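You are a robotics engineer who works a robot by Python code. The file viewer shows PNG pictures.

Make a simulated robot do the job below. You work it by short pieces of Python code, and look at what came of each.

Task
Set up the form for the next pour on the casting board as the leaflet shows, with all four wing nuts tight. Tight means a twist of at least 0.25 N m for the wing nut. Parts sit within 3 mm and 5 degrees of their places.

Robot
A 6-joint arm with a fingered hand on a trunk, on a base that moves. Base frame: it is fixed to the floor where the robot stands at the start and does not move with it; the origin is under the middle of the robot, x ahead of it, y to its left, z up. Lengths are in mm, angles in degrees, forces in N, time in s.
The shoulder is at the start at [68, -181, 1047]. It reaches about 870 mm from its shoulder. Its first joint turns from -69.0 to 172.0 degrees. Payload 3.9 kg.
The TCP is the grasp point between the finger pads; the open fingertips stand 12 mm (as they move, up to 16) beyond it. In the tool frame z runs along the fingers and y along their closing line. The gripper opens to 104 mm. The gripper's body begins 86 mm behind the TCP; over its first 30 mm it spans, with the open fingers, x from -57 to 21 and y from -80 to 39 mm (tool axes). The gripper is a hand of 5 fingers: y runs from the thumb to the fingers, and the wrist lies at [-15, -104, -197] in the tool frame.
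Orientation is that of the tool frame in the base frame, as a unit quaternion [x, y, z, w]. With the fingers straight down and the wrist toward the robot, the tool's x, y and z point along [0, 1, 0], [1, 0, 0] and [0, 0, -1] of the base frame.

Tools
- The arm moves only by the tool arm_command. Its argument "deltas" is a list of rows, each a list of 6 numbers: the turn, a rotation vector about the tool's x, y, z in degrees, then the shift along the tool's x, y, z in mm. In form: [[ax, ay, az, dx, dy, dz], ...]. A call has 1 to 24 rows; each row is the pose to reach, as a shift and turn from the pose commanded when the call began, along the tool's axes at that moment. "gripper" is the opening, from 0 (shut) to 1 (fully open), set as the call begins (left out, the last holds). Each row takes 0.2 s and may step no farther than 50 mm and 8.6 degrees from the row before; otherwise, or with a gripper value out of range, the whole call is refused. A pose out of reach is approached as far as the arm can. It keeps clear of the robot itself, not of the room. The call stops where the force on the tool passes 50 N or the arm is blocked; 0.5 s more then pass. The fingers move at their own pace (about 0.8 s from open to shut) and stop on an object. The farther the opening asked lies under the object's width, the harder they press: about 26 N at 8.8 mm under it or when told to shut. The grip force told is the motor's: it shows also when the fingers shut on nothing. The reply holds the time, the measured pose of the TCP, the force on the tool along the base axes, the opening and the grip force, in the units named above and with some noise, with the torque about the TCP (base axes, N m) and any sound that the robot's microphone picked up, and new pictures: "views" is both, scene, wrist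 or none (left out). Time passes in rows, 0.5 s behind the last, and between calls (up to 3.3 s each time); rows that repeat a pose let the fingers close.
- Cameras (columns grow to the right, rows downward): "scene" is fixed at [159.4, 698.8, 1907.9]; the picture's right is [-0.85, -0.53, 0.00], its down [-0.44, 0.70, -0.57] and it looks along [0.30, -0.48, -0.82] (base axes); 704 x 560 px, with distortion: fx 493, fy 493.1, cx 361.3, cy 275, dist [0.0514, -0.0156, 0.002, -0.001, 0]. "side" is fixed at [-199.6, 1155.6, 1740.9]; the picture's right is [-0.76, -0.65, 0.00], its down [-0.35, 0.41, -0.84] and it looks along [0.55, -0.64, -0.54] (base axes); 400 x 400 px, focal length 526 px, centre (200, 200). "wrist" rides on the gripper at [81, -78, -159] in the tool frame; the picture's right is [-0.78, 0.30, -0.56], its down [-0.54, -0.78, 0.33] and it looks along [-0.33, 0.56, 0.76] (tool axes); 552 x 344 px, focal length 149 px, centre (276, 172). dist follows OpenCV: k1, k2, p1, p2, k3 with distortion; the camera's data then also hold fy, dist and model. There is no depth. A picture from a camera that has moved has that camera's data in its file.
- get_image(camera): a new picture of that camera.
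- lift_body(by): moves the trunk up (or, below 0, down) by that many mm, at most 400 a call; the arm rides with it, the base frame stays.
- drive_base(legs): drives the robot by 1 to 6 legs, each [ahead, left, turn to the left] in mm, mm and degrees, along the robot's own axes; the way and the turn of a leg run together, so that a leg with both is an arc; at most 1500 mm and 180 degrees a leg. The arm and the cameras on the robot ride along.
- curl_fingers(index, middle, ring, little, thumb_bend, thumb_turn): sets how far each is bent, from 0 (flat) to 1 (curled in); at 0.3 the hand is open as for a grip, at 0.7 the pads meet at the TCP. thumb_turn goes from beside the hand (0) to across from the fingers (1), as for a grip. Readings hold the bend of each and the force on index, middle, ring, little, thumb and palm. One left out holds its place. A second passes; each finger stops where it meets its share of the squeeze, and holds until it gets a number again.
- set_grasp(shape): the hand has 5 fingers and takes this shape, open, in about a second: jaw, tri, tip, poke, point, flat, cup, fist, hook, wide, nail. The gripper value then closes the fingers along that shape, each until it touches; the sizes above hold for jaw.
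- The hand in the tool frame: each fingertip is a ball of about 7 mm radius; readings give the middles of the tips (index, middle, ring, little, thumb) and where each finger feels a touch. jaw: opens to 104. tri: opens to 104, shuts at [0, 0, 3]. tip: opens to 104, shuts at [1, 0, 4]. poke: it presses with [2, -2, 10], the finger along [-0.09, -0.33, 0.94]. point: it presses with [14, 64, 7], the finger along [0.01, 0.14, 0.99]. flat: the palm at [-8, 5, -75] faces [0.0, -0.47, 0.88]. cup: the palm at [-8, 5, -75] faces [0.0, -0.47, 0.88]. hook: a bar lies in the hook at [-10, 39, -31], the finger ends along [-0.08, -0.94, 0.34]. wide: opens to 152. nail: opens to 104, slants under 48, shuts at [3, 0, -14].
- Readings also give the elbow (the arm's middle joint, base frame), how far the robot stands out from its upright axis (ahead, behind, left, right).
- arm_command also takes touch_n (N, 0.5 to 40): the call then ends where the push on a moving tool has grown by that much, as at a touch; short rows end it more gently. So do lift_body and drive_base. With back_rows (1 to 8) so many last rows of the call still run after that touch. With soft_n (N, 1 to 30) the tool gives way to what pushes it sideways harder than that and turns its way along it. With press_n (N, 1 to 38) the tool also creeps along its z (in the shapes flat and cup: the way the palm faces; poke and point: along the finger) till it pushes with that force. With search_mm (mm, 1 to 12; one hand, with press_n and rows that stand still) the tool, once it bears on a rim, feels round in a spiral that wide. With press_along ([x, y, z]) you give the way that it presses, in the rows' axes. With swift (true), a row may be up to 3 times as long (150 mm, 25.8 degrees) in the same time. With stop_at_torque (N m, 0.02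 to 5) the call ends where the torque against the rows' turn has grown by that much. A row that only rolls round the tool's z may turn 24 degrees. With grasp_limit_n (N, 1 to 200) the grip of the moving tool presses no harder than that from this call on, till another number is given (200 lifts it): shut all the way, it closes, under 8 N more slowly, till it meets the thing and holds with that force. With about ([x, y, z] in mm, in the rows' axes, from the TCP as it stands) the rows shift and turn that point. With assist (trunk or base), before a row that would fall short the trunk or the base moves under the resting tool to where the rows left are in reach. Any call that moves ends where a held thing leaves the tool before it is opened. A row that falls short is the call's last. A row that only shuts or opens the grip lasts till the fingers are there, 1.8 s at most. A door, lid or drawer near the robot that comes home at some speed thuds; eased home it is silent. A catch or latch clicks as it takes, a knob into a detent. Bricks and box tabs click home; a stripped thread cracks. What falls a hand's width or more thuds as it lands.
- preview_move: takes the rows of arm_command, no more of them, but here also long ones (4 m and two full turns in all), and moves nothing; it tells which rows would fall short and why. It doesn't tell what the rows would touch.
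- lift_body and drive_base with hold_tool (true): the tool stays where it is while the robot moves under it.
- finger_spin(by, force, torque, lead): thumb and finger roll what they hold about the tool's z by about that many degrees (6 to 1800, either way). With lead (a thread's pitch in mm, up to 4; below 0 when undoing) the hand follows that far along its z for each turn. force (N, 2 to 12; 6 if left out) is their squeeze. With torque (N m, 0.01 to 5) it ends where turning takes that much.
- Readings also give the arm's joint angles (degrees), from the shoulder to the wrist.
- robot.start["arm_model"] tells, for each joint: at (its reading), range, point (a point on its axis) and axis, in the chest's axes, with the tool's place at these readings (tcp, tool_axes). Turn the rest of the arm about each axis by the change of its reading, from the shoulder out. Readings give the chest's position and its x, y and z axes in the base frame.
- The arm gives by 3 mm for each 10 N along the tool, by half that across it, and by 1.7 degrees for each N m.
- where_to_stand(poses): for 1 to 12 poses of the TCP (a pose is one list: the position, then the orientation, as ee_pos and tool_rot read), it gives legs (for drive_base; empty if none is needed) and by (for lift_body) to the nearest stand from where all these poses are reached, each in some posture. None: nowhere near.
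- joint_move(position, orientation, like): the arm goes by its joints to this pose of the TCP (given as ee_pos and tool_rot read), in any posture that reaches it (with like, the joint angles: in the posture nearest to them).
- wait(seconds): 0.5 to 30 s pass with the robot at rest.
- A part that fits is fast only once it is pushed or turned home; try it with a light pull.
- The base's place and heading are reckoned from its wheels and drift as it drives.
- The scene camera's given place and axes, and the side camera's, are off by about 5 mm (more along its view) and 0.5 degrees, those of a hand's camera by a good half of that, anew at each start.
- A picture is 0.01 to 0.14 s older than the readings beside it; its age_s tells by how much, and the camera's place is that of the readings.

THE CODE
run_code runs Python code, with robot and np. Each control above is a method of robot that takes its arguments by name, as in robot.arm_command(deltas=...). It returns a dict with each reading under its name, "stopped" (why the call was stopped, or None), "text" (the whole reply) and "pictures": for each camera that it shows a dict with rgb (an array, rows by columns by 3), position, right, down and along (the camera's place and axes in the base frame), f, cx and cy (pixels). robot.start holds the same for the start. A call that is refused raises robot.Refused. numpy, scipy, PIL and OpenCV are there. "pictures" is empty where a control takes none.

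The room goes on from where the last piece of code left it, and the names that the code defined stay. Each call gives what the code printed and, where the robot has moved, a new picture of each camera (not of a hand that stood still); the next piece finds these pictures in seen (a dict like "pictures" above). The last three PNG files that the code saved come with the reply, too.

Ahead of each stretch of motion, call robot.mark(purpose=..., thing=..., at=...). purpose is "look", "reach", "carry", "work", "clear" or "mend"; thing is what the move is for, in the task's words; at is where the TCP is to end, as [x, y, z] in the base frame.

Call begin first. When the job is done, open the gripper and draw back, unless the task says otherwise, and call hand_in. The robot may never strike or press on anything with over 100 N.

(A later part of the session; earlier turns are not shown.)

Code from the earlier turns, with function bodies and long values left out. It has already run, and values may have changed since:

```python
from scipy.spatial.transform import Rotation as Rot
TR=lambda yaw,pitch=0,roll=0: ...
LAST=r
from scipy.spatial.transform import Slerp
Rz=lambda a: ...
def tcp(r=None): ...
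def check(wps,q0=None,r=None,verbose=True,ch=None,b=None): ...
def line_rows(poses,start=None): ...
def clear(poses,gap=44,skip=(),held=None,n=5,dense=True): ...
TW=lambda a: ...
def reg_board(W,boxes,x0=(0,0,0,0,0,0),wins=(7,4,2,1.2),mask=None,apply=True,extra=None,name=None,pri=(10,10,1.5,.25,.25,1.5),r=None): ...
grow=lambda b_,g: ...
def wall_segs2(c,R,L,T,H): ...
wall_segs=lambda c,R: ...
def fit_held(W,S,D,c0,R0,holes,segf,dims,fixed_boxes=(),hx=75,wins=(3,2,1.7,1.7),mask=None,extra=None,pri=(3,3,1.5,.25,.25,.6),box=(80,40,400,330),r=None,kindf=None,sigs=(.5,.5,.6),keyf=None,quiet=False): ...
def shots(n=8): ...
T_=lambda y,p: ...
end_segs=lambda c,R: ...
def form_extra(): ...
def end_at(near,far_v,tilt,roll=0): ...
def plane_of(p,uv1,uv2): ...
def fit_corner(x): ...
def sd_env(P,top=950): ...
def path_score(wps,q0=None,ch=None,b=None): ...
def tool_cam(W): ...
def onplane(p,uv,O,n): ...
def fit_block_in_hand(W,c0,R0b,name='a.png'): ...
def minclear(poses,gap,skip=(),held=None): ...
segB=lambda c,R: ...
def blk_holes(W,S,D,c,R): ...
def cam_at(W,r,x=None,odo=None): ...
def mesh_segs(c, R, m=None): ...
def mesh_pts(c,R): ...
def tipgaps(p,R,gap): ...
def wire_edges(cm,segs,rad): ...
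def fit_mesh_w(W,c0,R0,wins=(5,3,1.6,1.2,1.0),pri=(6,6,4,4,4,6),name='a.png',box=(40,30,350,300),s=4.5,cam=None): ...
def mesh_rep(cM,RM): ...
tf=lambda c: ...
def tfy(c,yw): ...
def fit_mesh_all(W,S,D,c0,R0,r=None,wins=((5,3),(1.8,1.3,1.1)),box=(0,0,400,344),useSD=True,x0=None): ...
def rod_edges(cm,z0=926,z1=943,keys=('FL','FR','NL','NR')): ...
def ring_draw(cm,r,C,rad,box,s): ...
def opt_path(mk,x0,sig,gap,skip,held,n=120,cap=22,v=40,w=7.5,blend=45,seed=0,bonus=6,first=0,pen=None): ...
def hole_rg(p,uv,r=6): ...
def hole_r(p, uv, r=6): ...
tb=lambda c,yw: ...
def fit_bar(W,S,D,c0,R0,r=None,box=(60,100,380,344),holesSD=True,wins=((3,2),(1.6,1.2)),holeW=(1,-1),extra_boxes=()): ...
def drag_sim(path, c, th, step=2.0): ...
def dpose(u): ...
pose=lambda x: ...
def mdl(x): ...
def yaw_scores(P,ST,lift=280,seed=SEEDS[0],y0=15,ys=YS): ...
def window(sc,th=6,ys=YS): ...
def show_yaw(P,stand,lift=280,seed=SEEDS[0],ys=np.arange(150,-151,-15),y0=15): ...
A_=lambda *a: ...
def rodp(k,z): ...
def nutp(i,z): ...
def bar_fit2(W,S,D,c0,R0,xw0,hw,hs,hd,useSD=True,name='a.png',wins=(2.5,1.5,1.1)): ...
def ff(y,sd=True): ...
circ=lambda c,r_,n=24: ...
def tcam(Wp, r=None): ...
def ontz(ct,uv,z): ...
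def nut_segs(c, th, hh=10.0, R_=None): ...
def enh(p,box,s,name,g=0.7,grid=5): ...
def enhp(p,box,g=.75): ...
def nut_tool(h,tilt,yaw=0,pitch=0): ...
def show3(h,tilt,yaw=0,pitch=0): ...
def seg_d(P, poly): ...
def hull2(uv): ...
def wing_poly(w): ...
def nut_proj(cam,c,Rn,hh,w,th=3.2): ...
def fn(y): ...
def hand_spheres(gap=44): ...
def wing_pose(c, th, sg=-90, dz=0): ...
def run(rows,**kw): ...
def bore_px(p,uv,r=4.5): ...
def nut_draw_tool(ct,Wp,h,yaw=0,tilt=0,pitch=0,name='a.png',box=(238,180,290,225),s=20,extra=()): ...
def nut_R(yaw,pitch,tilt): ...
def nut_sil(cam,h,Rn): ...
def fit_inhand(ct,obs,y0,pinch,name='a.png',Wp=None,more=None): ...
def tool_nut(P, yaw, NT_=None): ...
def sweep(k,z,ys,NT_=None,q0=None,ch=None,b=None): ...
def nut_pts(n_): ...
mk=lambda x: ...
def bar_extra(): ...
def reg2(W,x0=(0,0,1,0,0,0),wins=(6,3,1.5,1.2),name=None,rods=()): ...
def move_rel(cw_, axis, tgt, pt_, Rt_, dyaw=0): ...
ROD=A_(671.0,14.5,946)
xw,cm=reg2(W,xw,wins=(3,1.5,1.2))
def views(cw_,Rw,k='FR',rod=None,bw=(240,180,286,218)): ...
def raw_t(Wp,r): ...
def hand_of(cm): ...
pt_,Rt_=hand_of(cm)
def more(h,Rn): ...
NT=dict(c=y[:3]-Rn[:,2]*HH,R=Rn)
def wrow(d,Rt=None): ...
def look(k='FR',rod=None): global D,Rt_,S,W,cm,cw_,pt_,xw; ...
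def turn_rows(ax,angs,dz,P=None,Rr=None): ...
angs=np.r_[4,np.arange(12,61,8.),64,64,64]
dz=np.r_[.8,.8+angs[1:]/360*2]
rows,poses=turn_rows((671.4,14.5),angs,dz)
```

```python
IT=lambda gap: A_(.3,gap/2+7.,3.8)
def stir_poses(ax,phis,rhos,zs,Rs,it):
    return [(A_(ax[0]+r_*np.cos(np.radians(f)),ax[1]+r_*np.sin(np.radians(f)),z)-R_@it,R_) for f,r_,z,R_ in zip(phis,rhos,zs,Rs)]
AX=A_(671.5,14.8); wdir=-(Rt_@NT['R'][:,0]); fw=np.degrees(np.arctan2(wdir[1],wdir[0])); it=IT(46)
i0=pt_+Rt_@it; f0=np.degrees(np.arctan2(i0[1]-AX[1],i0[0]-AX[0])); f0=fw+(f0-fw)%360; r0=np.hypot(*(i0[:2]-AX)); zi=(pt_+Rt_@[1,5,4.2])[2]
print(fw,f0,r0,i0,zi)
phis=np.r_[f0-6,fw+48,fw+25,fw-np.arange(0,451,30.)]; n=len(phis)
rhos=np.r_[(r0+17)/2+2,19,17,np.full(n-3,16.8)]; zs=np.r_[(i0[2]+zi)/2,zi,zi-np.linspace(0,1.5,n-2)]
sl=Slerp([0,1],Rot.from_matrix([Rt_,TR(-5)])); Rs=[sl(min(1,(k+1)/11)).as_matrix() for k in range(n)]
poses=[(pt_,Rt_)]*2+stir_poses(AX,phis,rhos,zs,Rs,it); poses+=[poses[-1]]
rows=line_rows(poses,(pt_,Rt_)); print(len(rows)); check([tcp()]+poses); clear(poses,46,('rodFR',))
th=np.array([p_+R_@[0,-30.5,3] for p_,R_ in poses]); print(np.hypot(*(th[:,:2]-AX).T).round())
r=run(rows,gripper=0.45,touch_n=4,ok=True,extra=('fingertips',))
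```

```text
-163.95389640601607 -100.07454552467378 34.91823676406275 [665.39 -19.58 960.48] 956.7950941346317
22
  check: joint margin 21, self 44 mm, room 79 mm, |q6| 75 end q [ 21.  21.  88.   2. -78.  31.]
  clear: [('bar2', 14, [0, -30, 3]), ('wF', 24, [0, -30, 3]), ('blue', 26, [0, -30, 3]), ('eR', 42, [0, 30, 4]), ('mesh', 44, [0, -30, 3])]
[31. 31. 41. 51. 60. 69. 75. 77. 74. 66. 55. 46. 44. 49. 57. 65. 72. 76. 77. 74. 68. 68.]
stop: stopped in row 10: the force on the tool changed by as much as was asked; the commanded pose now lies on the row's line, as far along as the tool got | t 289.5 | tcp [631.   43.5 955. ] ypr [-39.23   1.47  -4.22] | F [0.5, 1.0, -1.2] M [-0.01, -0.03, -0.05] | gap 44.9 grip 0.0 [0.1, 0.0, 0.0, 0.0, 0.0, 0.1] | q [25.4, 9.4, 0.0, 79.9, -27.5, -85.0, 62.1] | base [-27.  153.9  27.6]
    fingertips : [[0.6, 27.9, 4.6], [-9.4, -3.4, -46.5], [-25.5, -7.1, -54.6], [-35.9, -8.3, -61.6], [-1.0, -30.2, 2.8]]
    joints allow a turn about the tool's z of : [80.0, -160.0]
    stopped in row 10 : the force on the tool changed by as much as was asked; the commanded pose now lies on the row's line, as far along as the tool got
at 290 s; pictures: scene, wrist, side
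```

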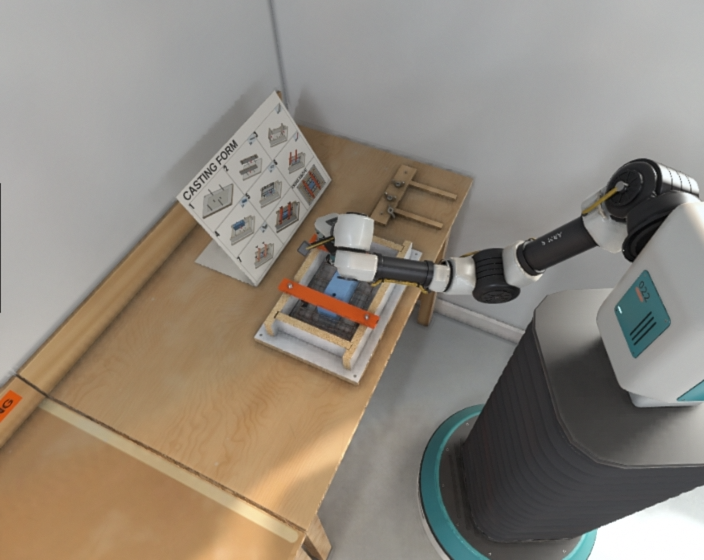

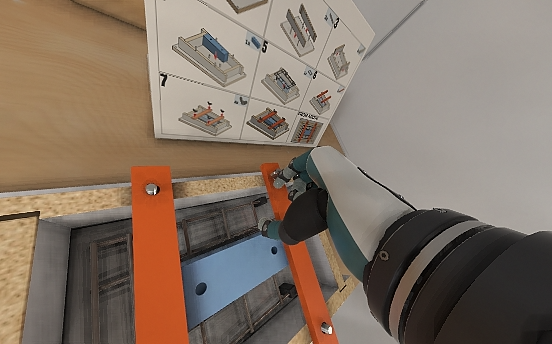

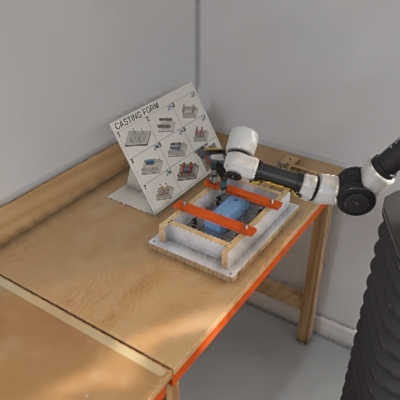

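```python
W,S,D=shots(20); xw,cm=reg2(W,xw,wins=(4,2,1.5,1.2)); pt_,Rt_=hand_of(cm); i1=pt_+Rt_@A_(*LAST['fingertips'][0])
print('hand',pt_.round(1),'index',i1.round(1),'rho',np.hypot(*(i1[:2]-AX)).round(1),'phi',np.degrees(np.arctan2(*(i1[:2]-AX)[::-1])).round(0),'commanded phis',phis[5:9])
views(A_(671.3,14.7,941),Rz(np.degrees(np.arctan2(*(i1[:2]-AX)[::-1]))-31),rod=ROD)
a=enh(W,(258,155,302,195),24,'b.png')
```

```text
reg [ 2.38  1.99  1.01 -0.16 -0.17  0.04]
hand [633.7  45.1 956.8] index [656.   27.8 954.5] rho 20.2 phi 140.0 commanded phis [-223.95 -253.95 -283.95 -313.95]
at 290 s; pictures: a.png, b.png
```

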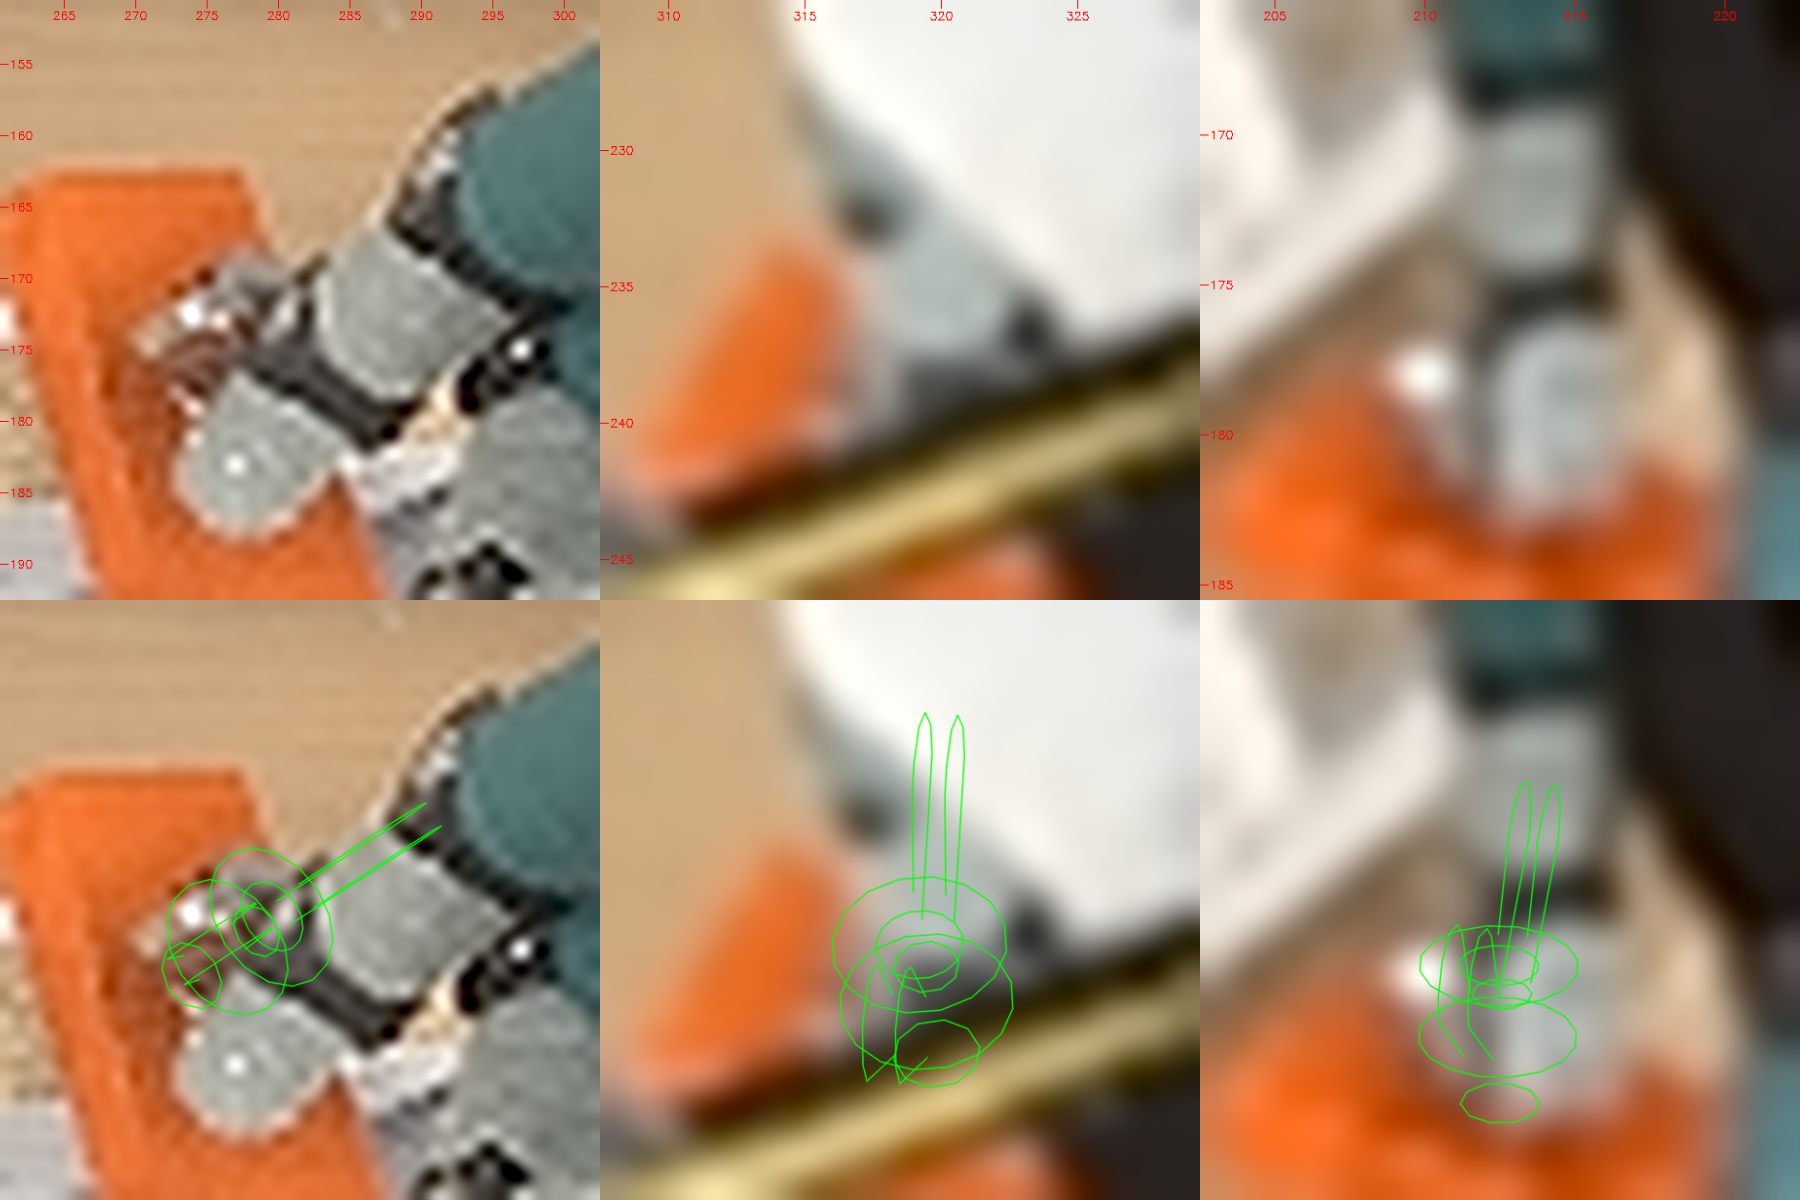

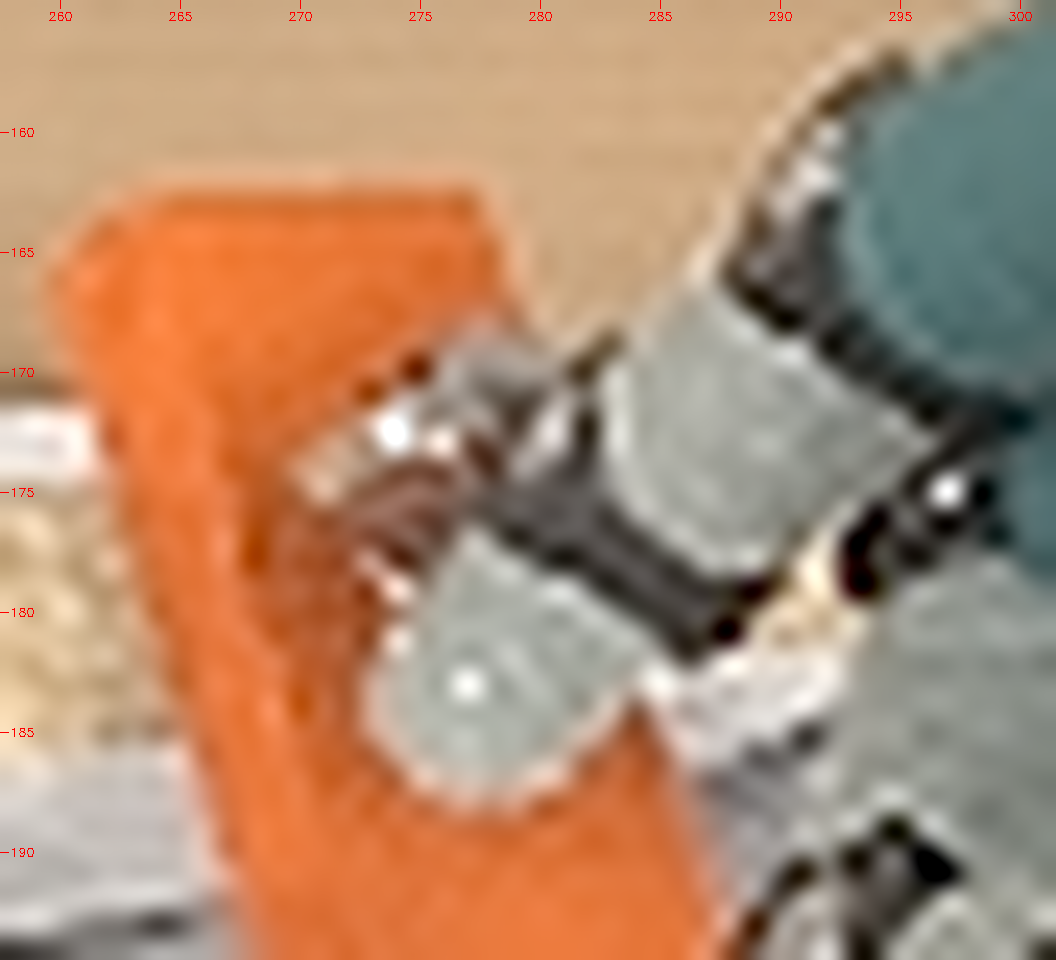

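```python
it=A_(.4,28.8,4.3)
phis=np.r_[132,122,112,102,92,92,92,92]; poses=stir_poses(AX,phis,[18.5]+[17.5]*7,[954.8]*8,[Rt_]*8,it)
r=run(line_rows(poses,(pt_,Rt_)),touch_n=9,ok=True,extra=('fingertips',))
def look2(name='b.png',k='FR'):
    global W,S,D,xw,cm,pt_,Rt_,i1
    W,S,D=shots(16); xw,cm=reg2(W,xw,wins=(4,2,1.5,1.2)); pt_,Rt_=hand_of(cm); i1=pt_+Rt_@A_(*LAST['fingertips'][0])
    print('hand',pt_.round(1),'index',i1.round(1),'rho',np.hypot(*(i1[:2]-AX)).round(1),'phi',np.degrees(np.arctan2(*(i1[:2]-AX)[::-1])).round(0))
look2(); views(A_(671.3,14.7,941),Rz(65),rod=ROD)
```

```text
stop: None | t 291.3 | tcp [642.6  47.2 953.7] ypr [-39.64   1.43  -4.31] | F [-4.8, -1.8, 1.9] M [-0.04, -0.04, -0.18] | gap 45.4 grip 0.0 [5.7, 0.0, 0.0, 0.0, 0.0, 0.0] | q [28.1, 9.3, 0.0, 75.6, -28.0, -83.7, 62.7] | base [-27.  153.8  27.6]
    mean force : [-5.22, -3.0, 0.89]
    fingertips : [[0.6, 28.7, 4.0], [-9.4, -3.4, -46.5], [-25.5, -7.1, -54.6], [-35.9, -8.3, -61.6], [-1.0, -30.2, 2.8]]
    touch : [[2.7, 37.5, 1.5], None, None, None, None]
    joints allow a turn about the tool's z of : [70.0, -150.0]
reg [ 3.52  2.05  2.14 -0.38 -0.22 -0.09]
hand [645.9  48.  958. ] index [668.6  30.1 956.5] rho 15.6 phi 101.0
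at 292 s; pictures: scene, wrist, side, a.png
```

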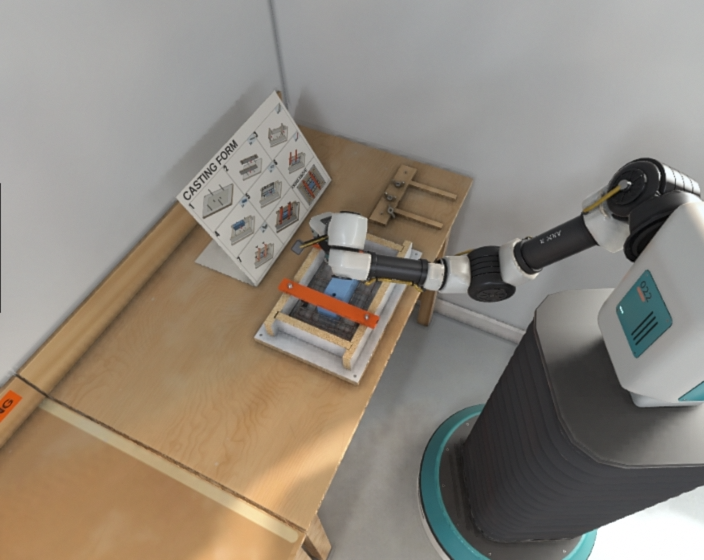

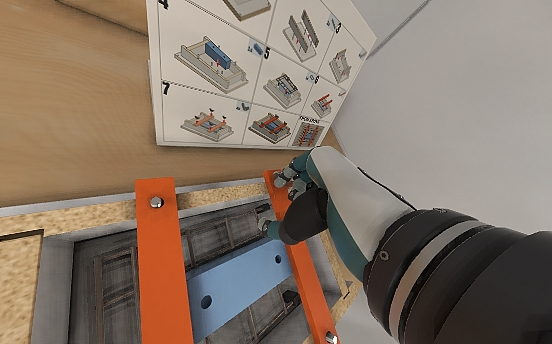

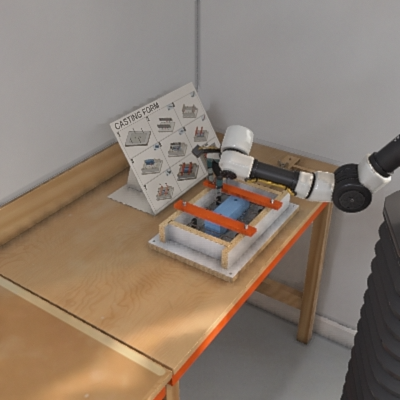

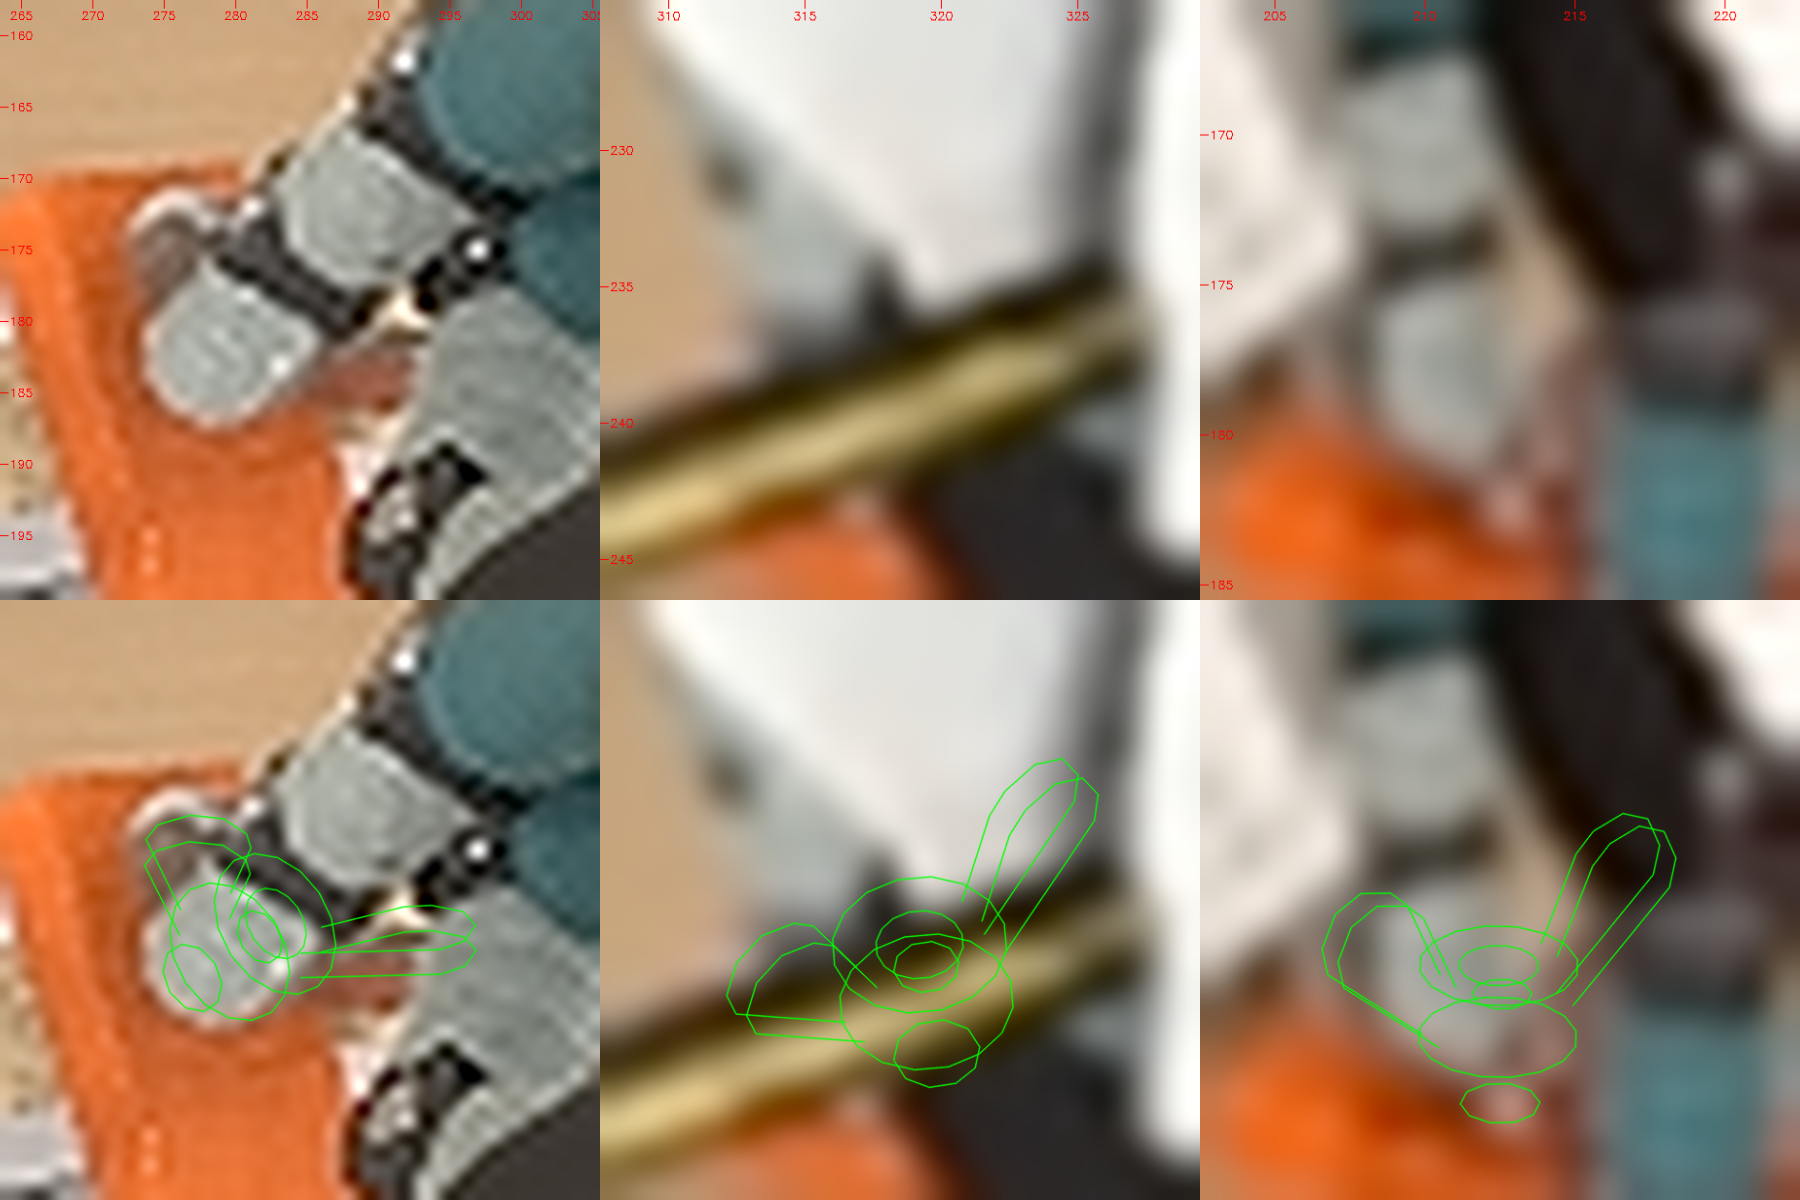

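```python
it=A_(.4,30.6,3.8)
i0=pt_+Rt_@it; print(i0,np.hypot(*(i0[:2]-AX)))
phis=np.r_[np.arange(75,-331,-27.)]; n=len(phis); zs=np.linspace(955.5,954.5,n)
sl=Slerp([0,1],Rot.from_matrix([Rt_,TR(15)])); Rs=[sl(min(1,(k+1)/12)).as_matrix() for k in range(n)]
P0=pt_+A_(5.2,3,0)*.25   # commanded pose lies ahead of the loaded one
poses=stir_poses(AX,phis,[17.3]*n,zs,Rs,it); poses+=[poses[-1]]*3; check([tcp()]+poses)
r=run(line_rows(poses,(P0,Rt_)),touch_n=12,ok=True,extra=('fingertips',))
look2(); views(A_(671.3,14.7,940),Rz(phis[-1]-32),rod=ROD)
```

```text
[669.93  28.74 956.86] 14.030735804107145
  check: joint margin 32, self 49 mm, room 81 mm, |q6| 71 end q [ 22.  29.  85.  22. -71.  10.]
stop: None | t 297.9 | tcp [655.2  15.  955.4] ypr [15.6   0.48 -0.1 ] | F [-0.7, 1.6, 0.0] M [0.02, -0.04, 0.06] | gap 48.7 grip 0.0 [2.0, 0.0, 0.1, 0.0, 0.1, 0.1] | q [21.1, 29.5, 0.0, 86.0, 22.8, -70.7, 10.1] | base [-26.9 153.8  27.6]
    mean force : [-1.08, 2.1, -0.13]
    fingertips : [[-0.2, 32.6, 3.8], [-9.4, -3.4, -46.5], [-25.5, -7.1, -54.6], [-35.9, -8.3, -61.6], [-1.0, -30.2, 2.8]]
    touch : [[-6.6, 30.9, 4.0], None, None, None, None]
    joints allow a turn about the tool's z of : [110.0, -70.0]
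reg [ 1.7   1.12  1.44  0.1  -0.43  0.11]
hand [657.1  15.2 957.2] index [688.6  23.9 953.9] rho 19.4 phi 28.0
at 298 s; pictures: scene, wrist, side, a.png
```

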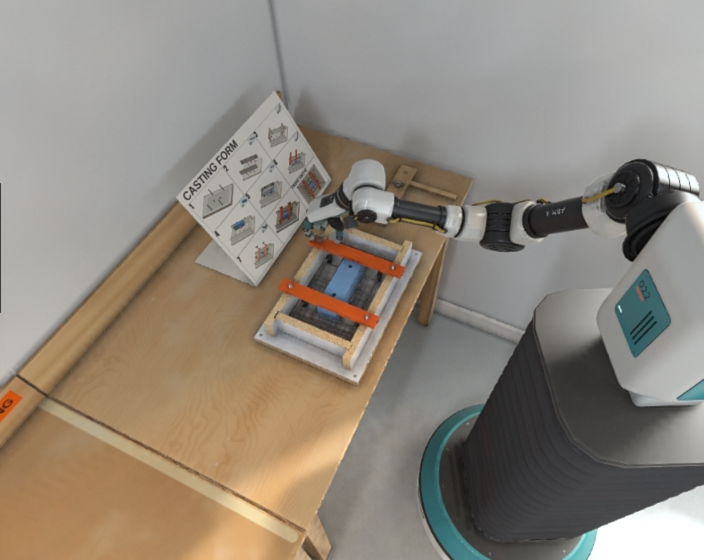

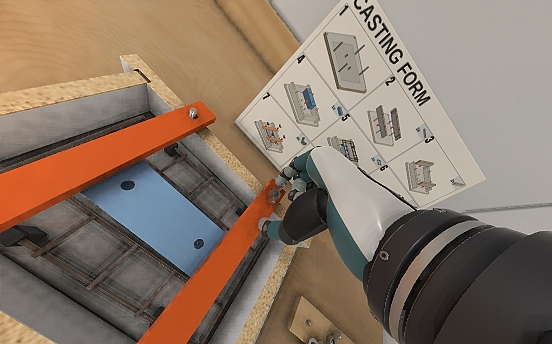

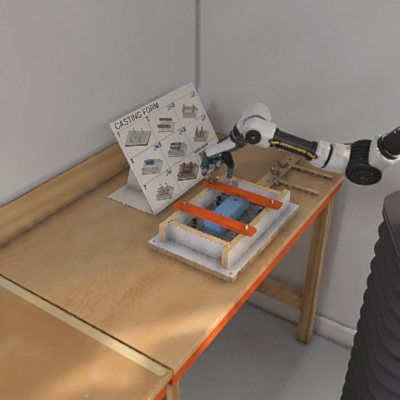

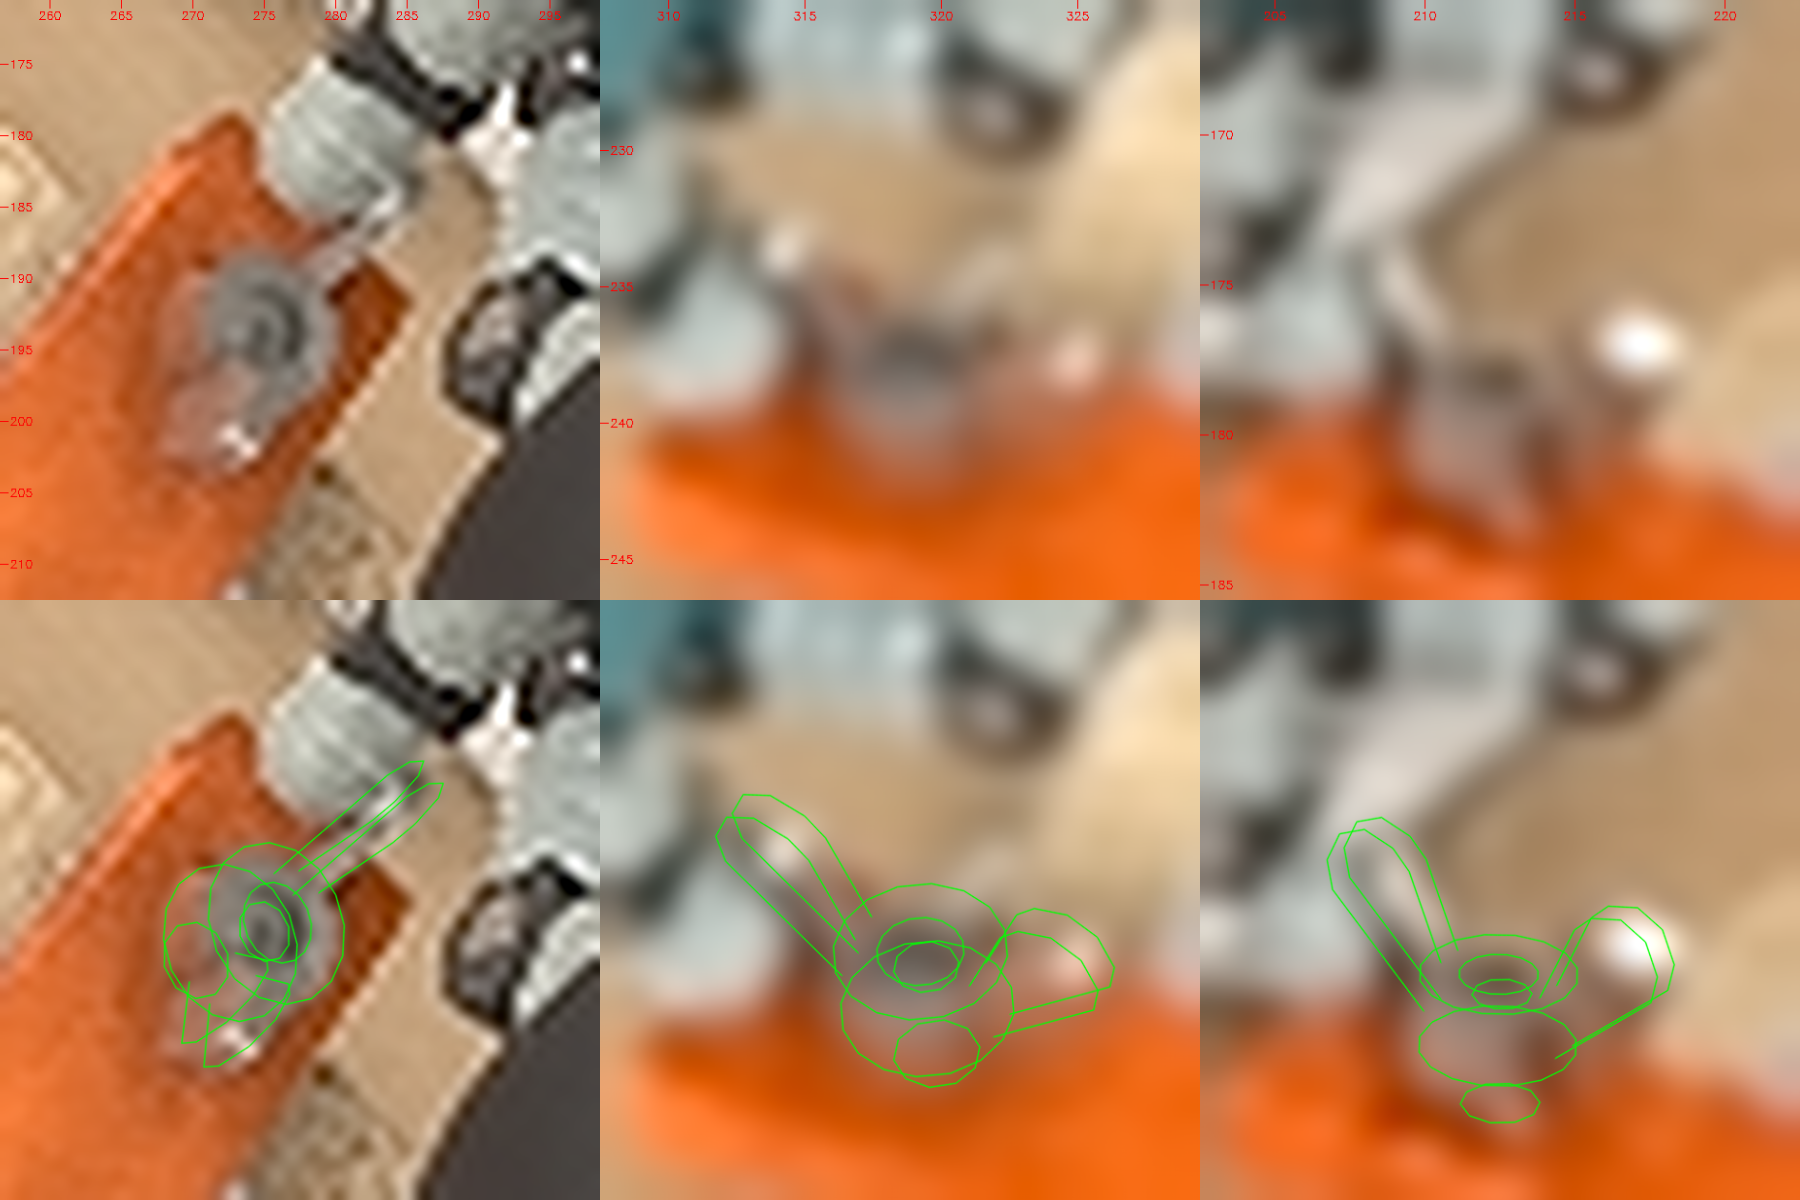

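```python
Sa,Da,Wb,cmb=S,D,W,cm
f0=np.degrees(np.arctan2(*((pt_+Rt_@it)[:2]-AX)[::-1])); print(f0,np.hypot(*((pt_+Rt_@it)[:2]-AX)))
phis=f0-np.r_[18,np.linspace(52,700,19),720]; n=len(phis); zs=np.linspace(953.3,950.6,n)
poses=stir_poses(AX,phis,[17.6]*n,zs,[Rt_]*n,it); poses+=[poses[-1]]*2
r=run(line_rows(poses,(pt_+A_(1.1,-2.1,0)*.2,Rt_)),ok=True,extra=('fingertips',))
look2(); views(A_(671.3,14.7,936.3),Rz(phis[-1]-28),rod=ROD)
```

```text
31.179534689840303 17.57726811565184
stop: None | t 303.1 | tcp [652.5  14.6 950.3] ypr [15.6   0.57 -0.03] | F [-0.8, 2.5, -0.2] M [0.01, 0.02, 0.11] | gap 49.9 grip 0.0 [2.3, 0.1, 0.1, 0.1, 0.1, 0.0] | q [20.9, 29.2, 0.0, 85.6, 22.7, -70.3, 10.0] | base [-26.9 153.8  27.6]
    mean force : [-1.87, 2.06, -0.18]
    fingertips : [[0.0, 33.3, 4.2], [-9.4, -3.4, -46.5], [-25.5, -7.1, -54.6], [-35.9, -8.3, -61.6], [-1.0, -30.2, 2.8]]
    touch : [[-6.1, 31.3, 3.7], None, None, None, None]
    joints allow a turn about the tool's z of : [110.0, -70.0]
reg [ 1.49  0.65 -0.16 -0.05 -0.46  0.  ]
hand [656.5  16.1 952.8] index [688.6  25.1 948.9] rho 19.9 phi 31.0
at 303 s; pictures: scene, wrist, side, a.png
```

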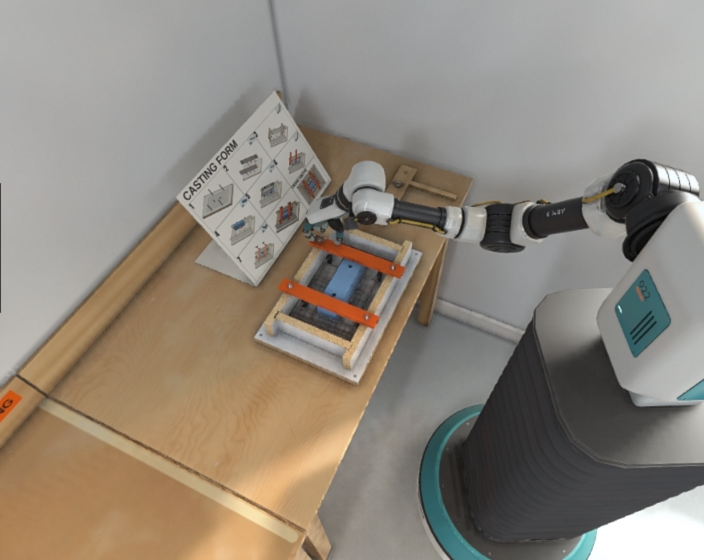

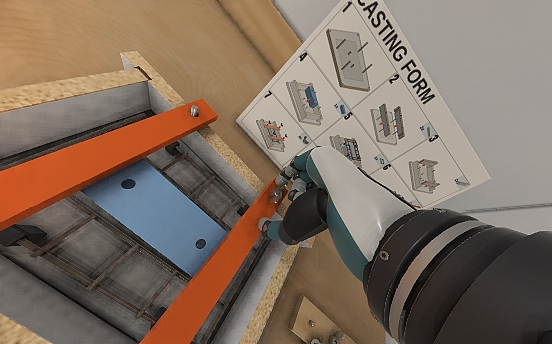

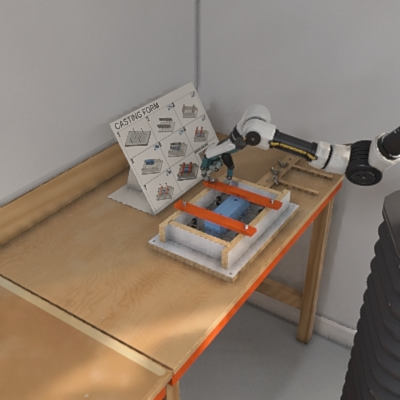

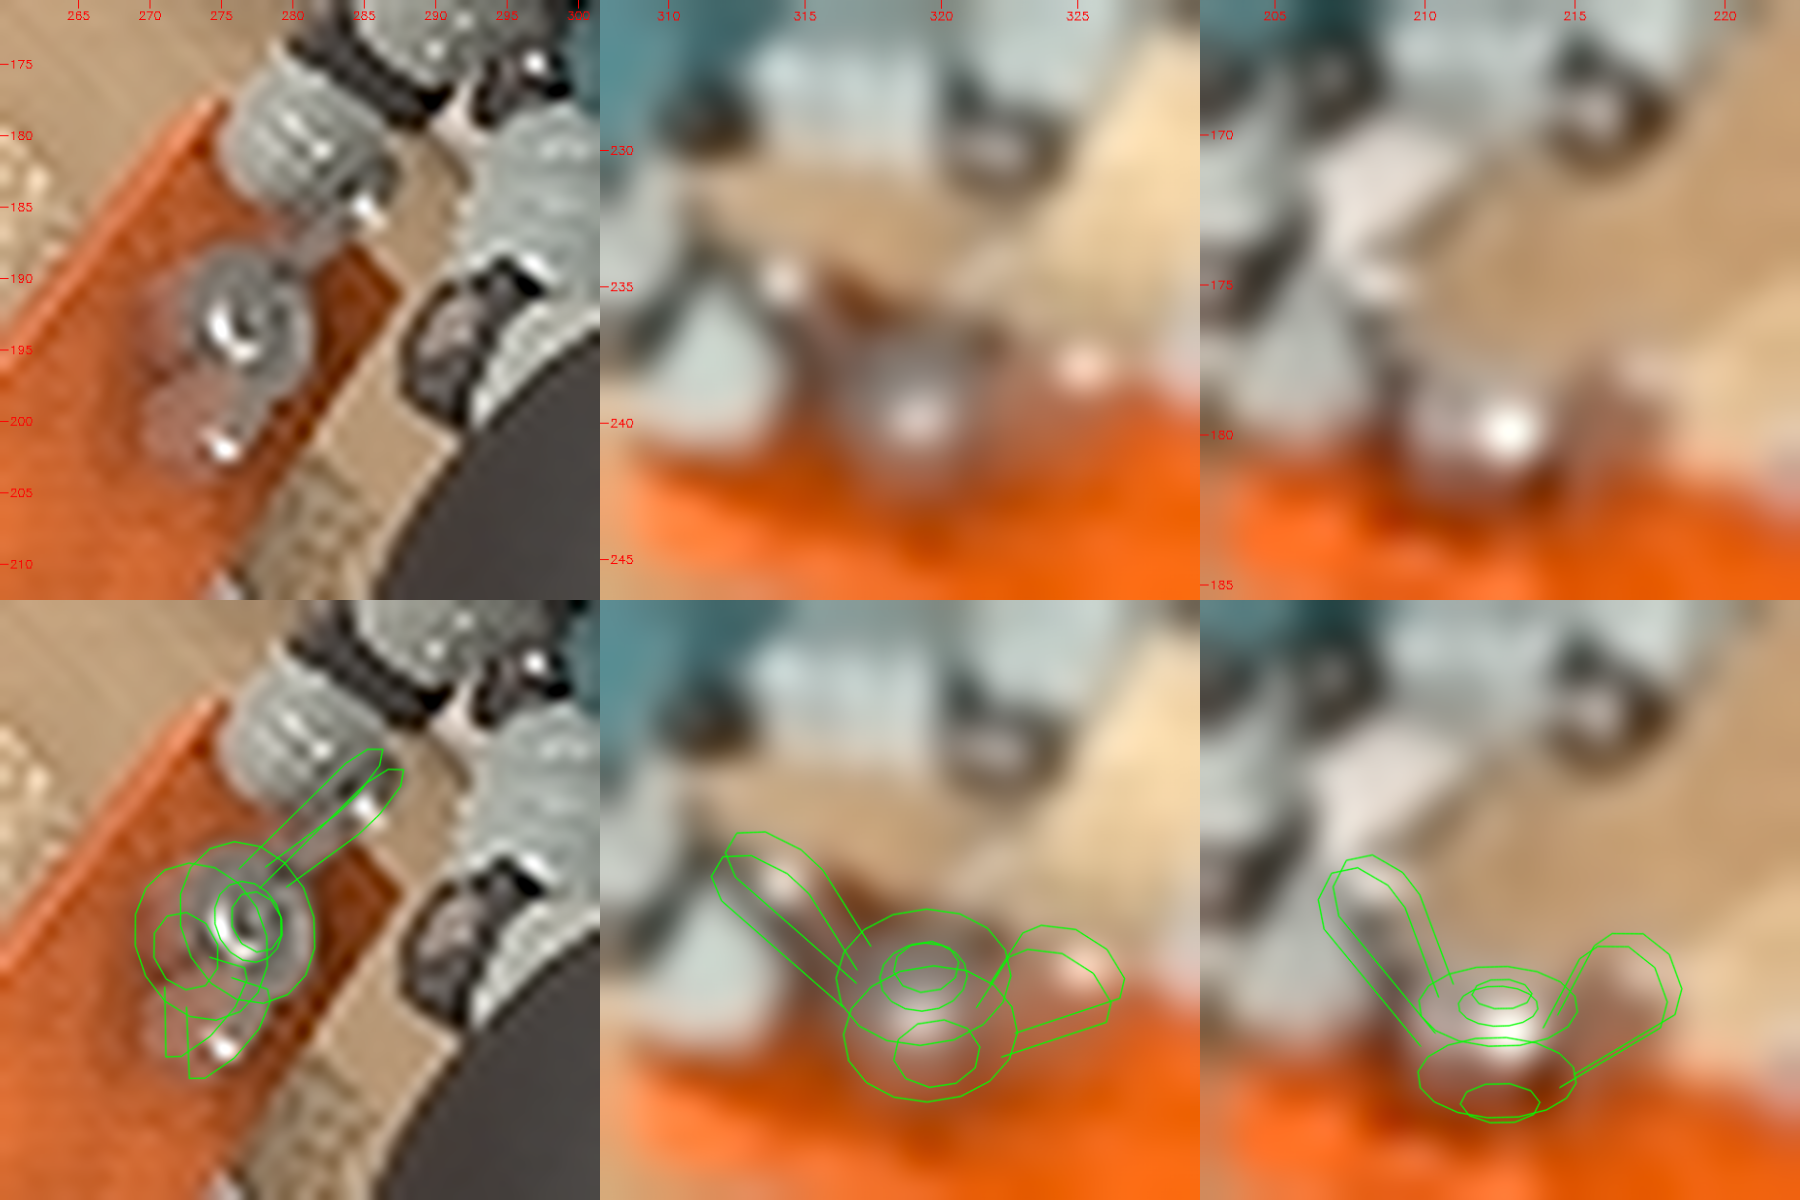

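```python
f0=np.degrees(np.arctan2(*((pt_+Rt_@it)[:2]-AX)[::-1]))
phis=f0-36*np.arange(1,25); n=len(phis); zs=np.linspace(949.4,948.3,n)
poses=stir_poses(AX,phis,[17.6]*n,zs,[Rt_]*n,it)
r=run(line_rows(poses,(pt_+A_(1.5,-2.1,0)*.2,Rt_)),touch_n=11,ok=True,extra=('fingertips',))
look2(); fi=np.degrees(np.arctan2(*(i1[:2]-AX)[::-1])); views(A_(671.3,14.7,933.4),Rz(fi-32),rod=ROD)
```

```text
stop: stopped in row 8: the force on the tool changed by as much as was asked; the commanded pose now lies on the row's line, as far along as the tool got | t 307.1 | tcp [624.1   5.7 953. ] ypr [14.46  0.12  0.22] | F [-1.1, -4.7, 0.4] M [0.05, -0.03, -0.14] | gap 44.6 grip 0.1 [4.5, 0.0, 0.0, 0.0, 0.0, 0.0] | q [14.3, 31.6, 0.0, 94.2, 22.7, -72.2, 15.3] | base [-27.  153.9  27.7]
    fingertips : [[1.1, 26.3, 4.0], [-9.4, -3.4, -46.5], [-25.5, -7.1, -54.6], [-35.9, -8.3, -61.6], [-1.0, -30.2, 2.8]]
    touch : [[5.6, 35.3, -2.6], None, None, None, None]
    joints allow a turn about the tool's z of : [130.0, -90.0]
    stopped in row 8 : the force on the tool changed by as much as was asked; the commanded pose now lies on the row's line, as far along as the tool got
reg [ 1.95  0.53  1.46 -0.2   0.31 -0.11]
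hand [626.7   8.1 954.5] index [651.9  15.6 950.4] rho 19.6 phi 178.0
at 307 s; pictures: scene, wrist, side, a.png
```

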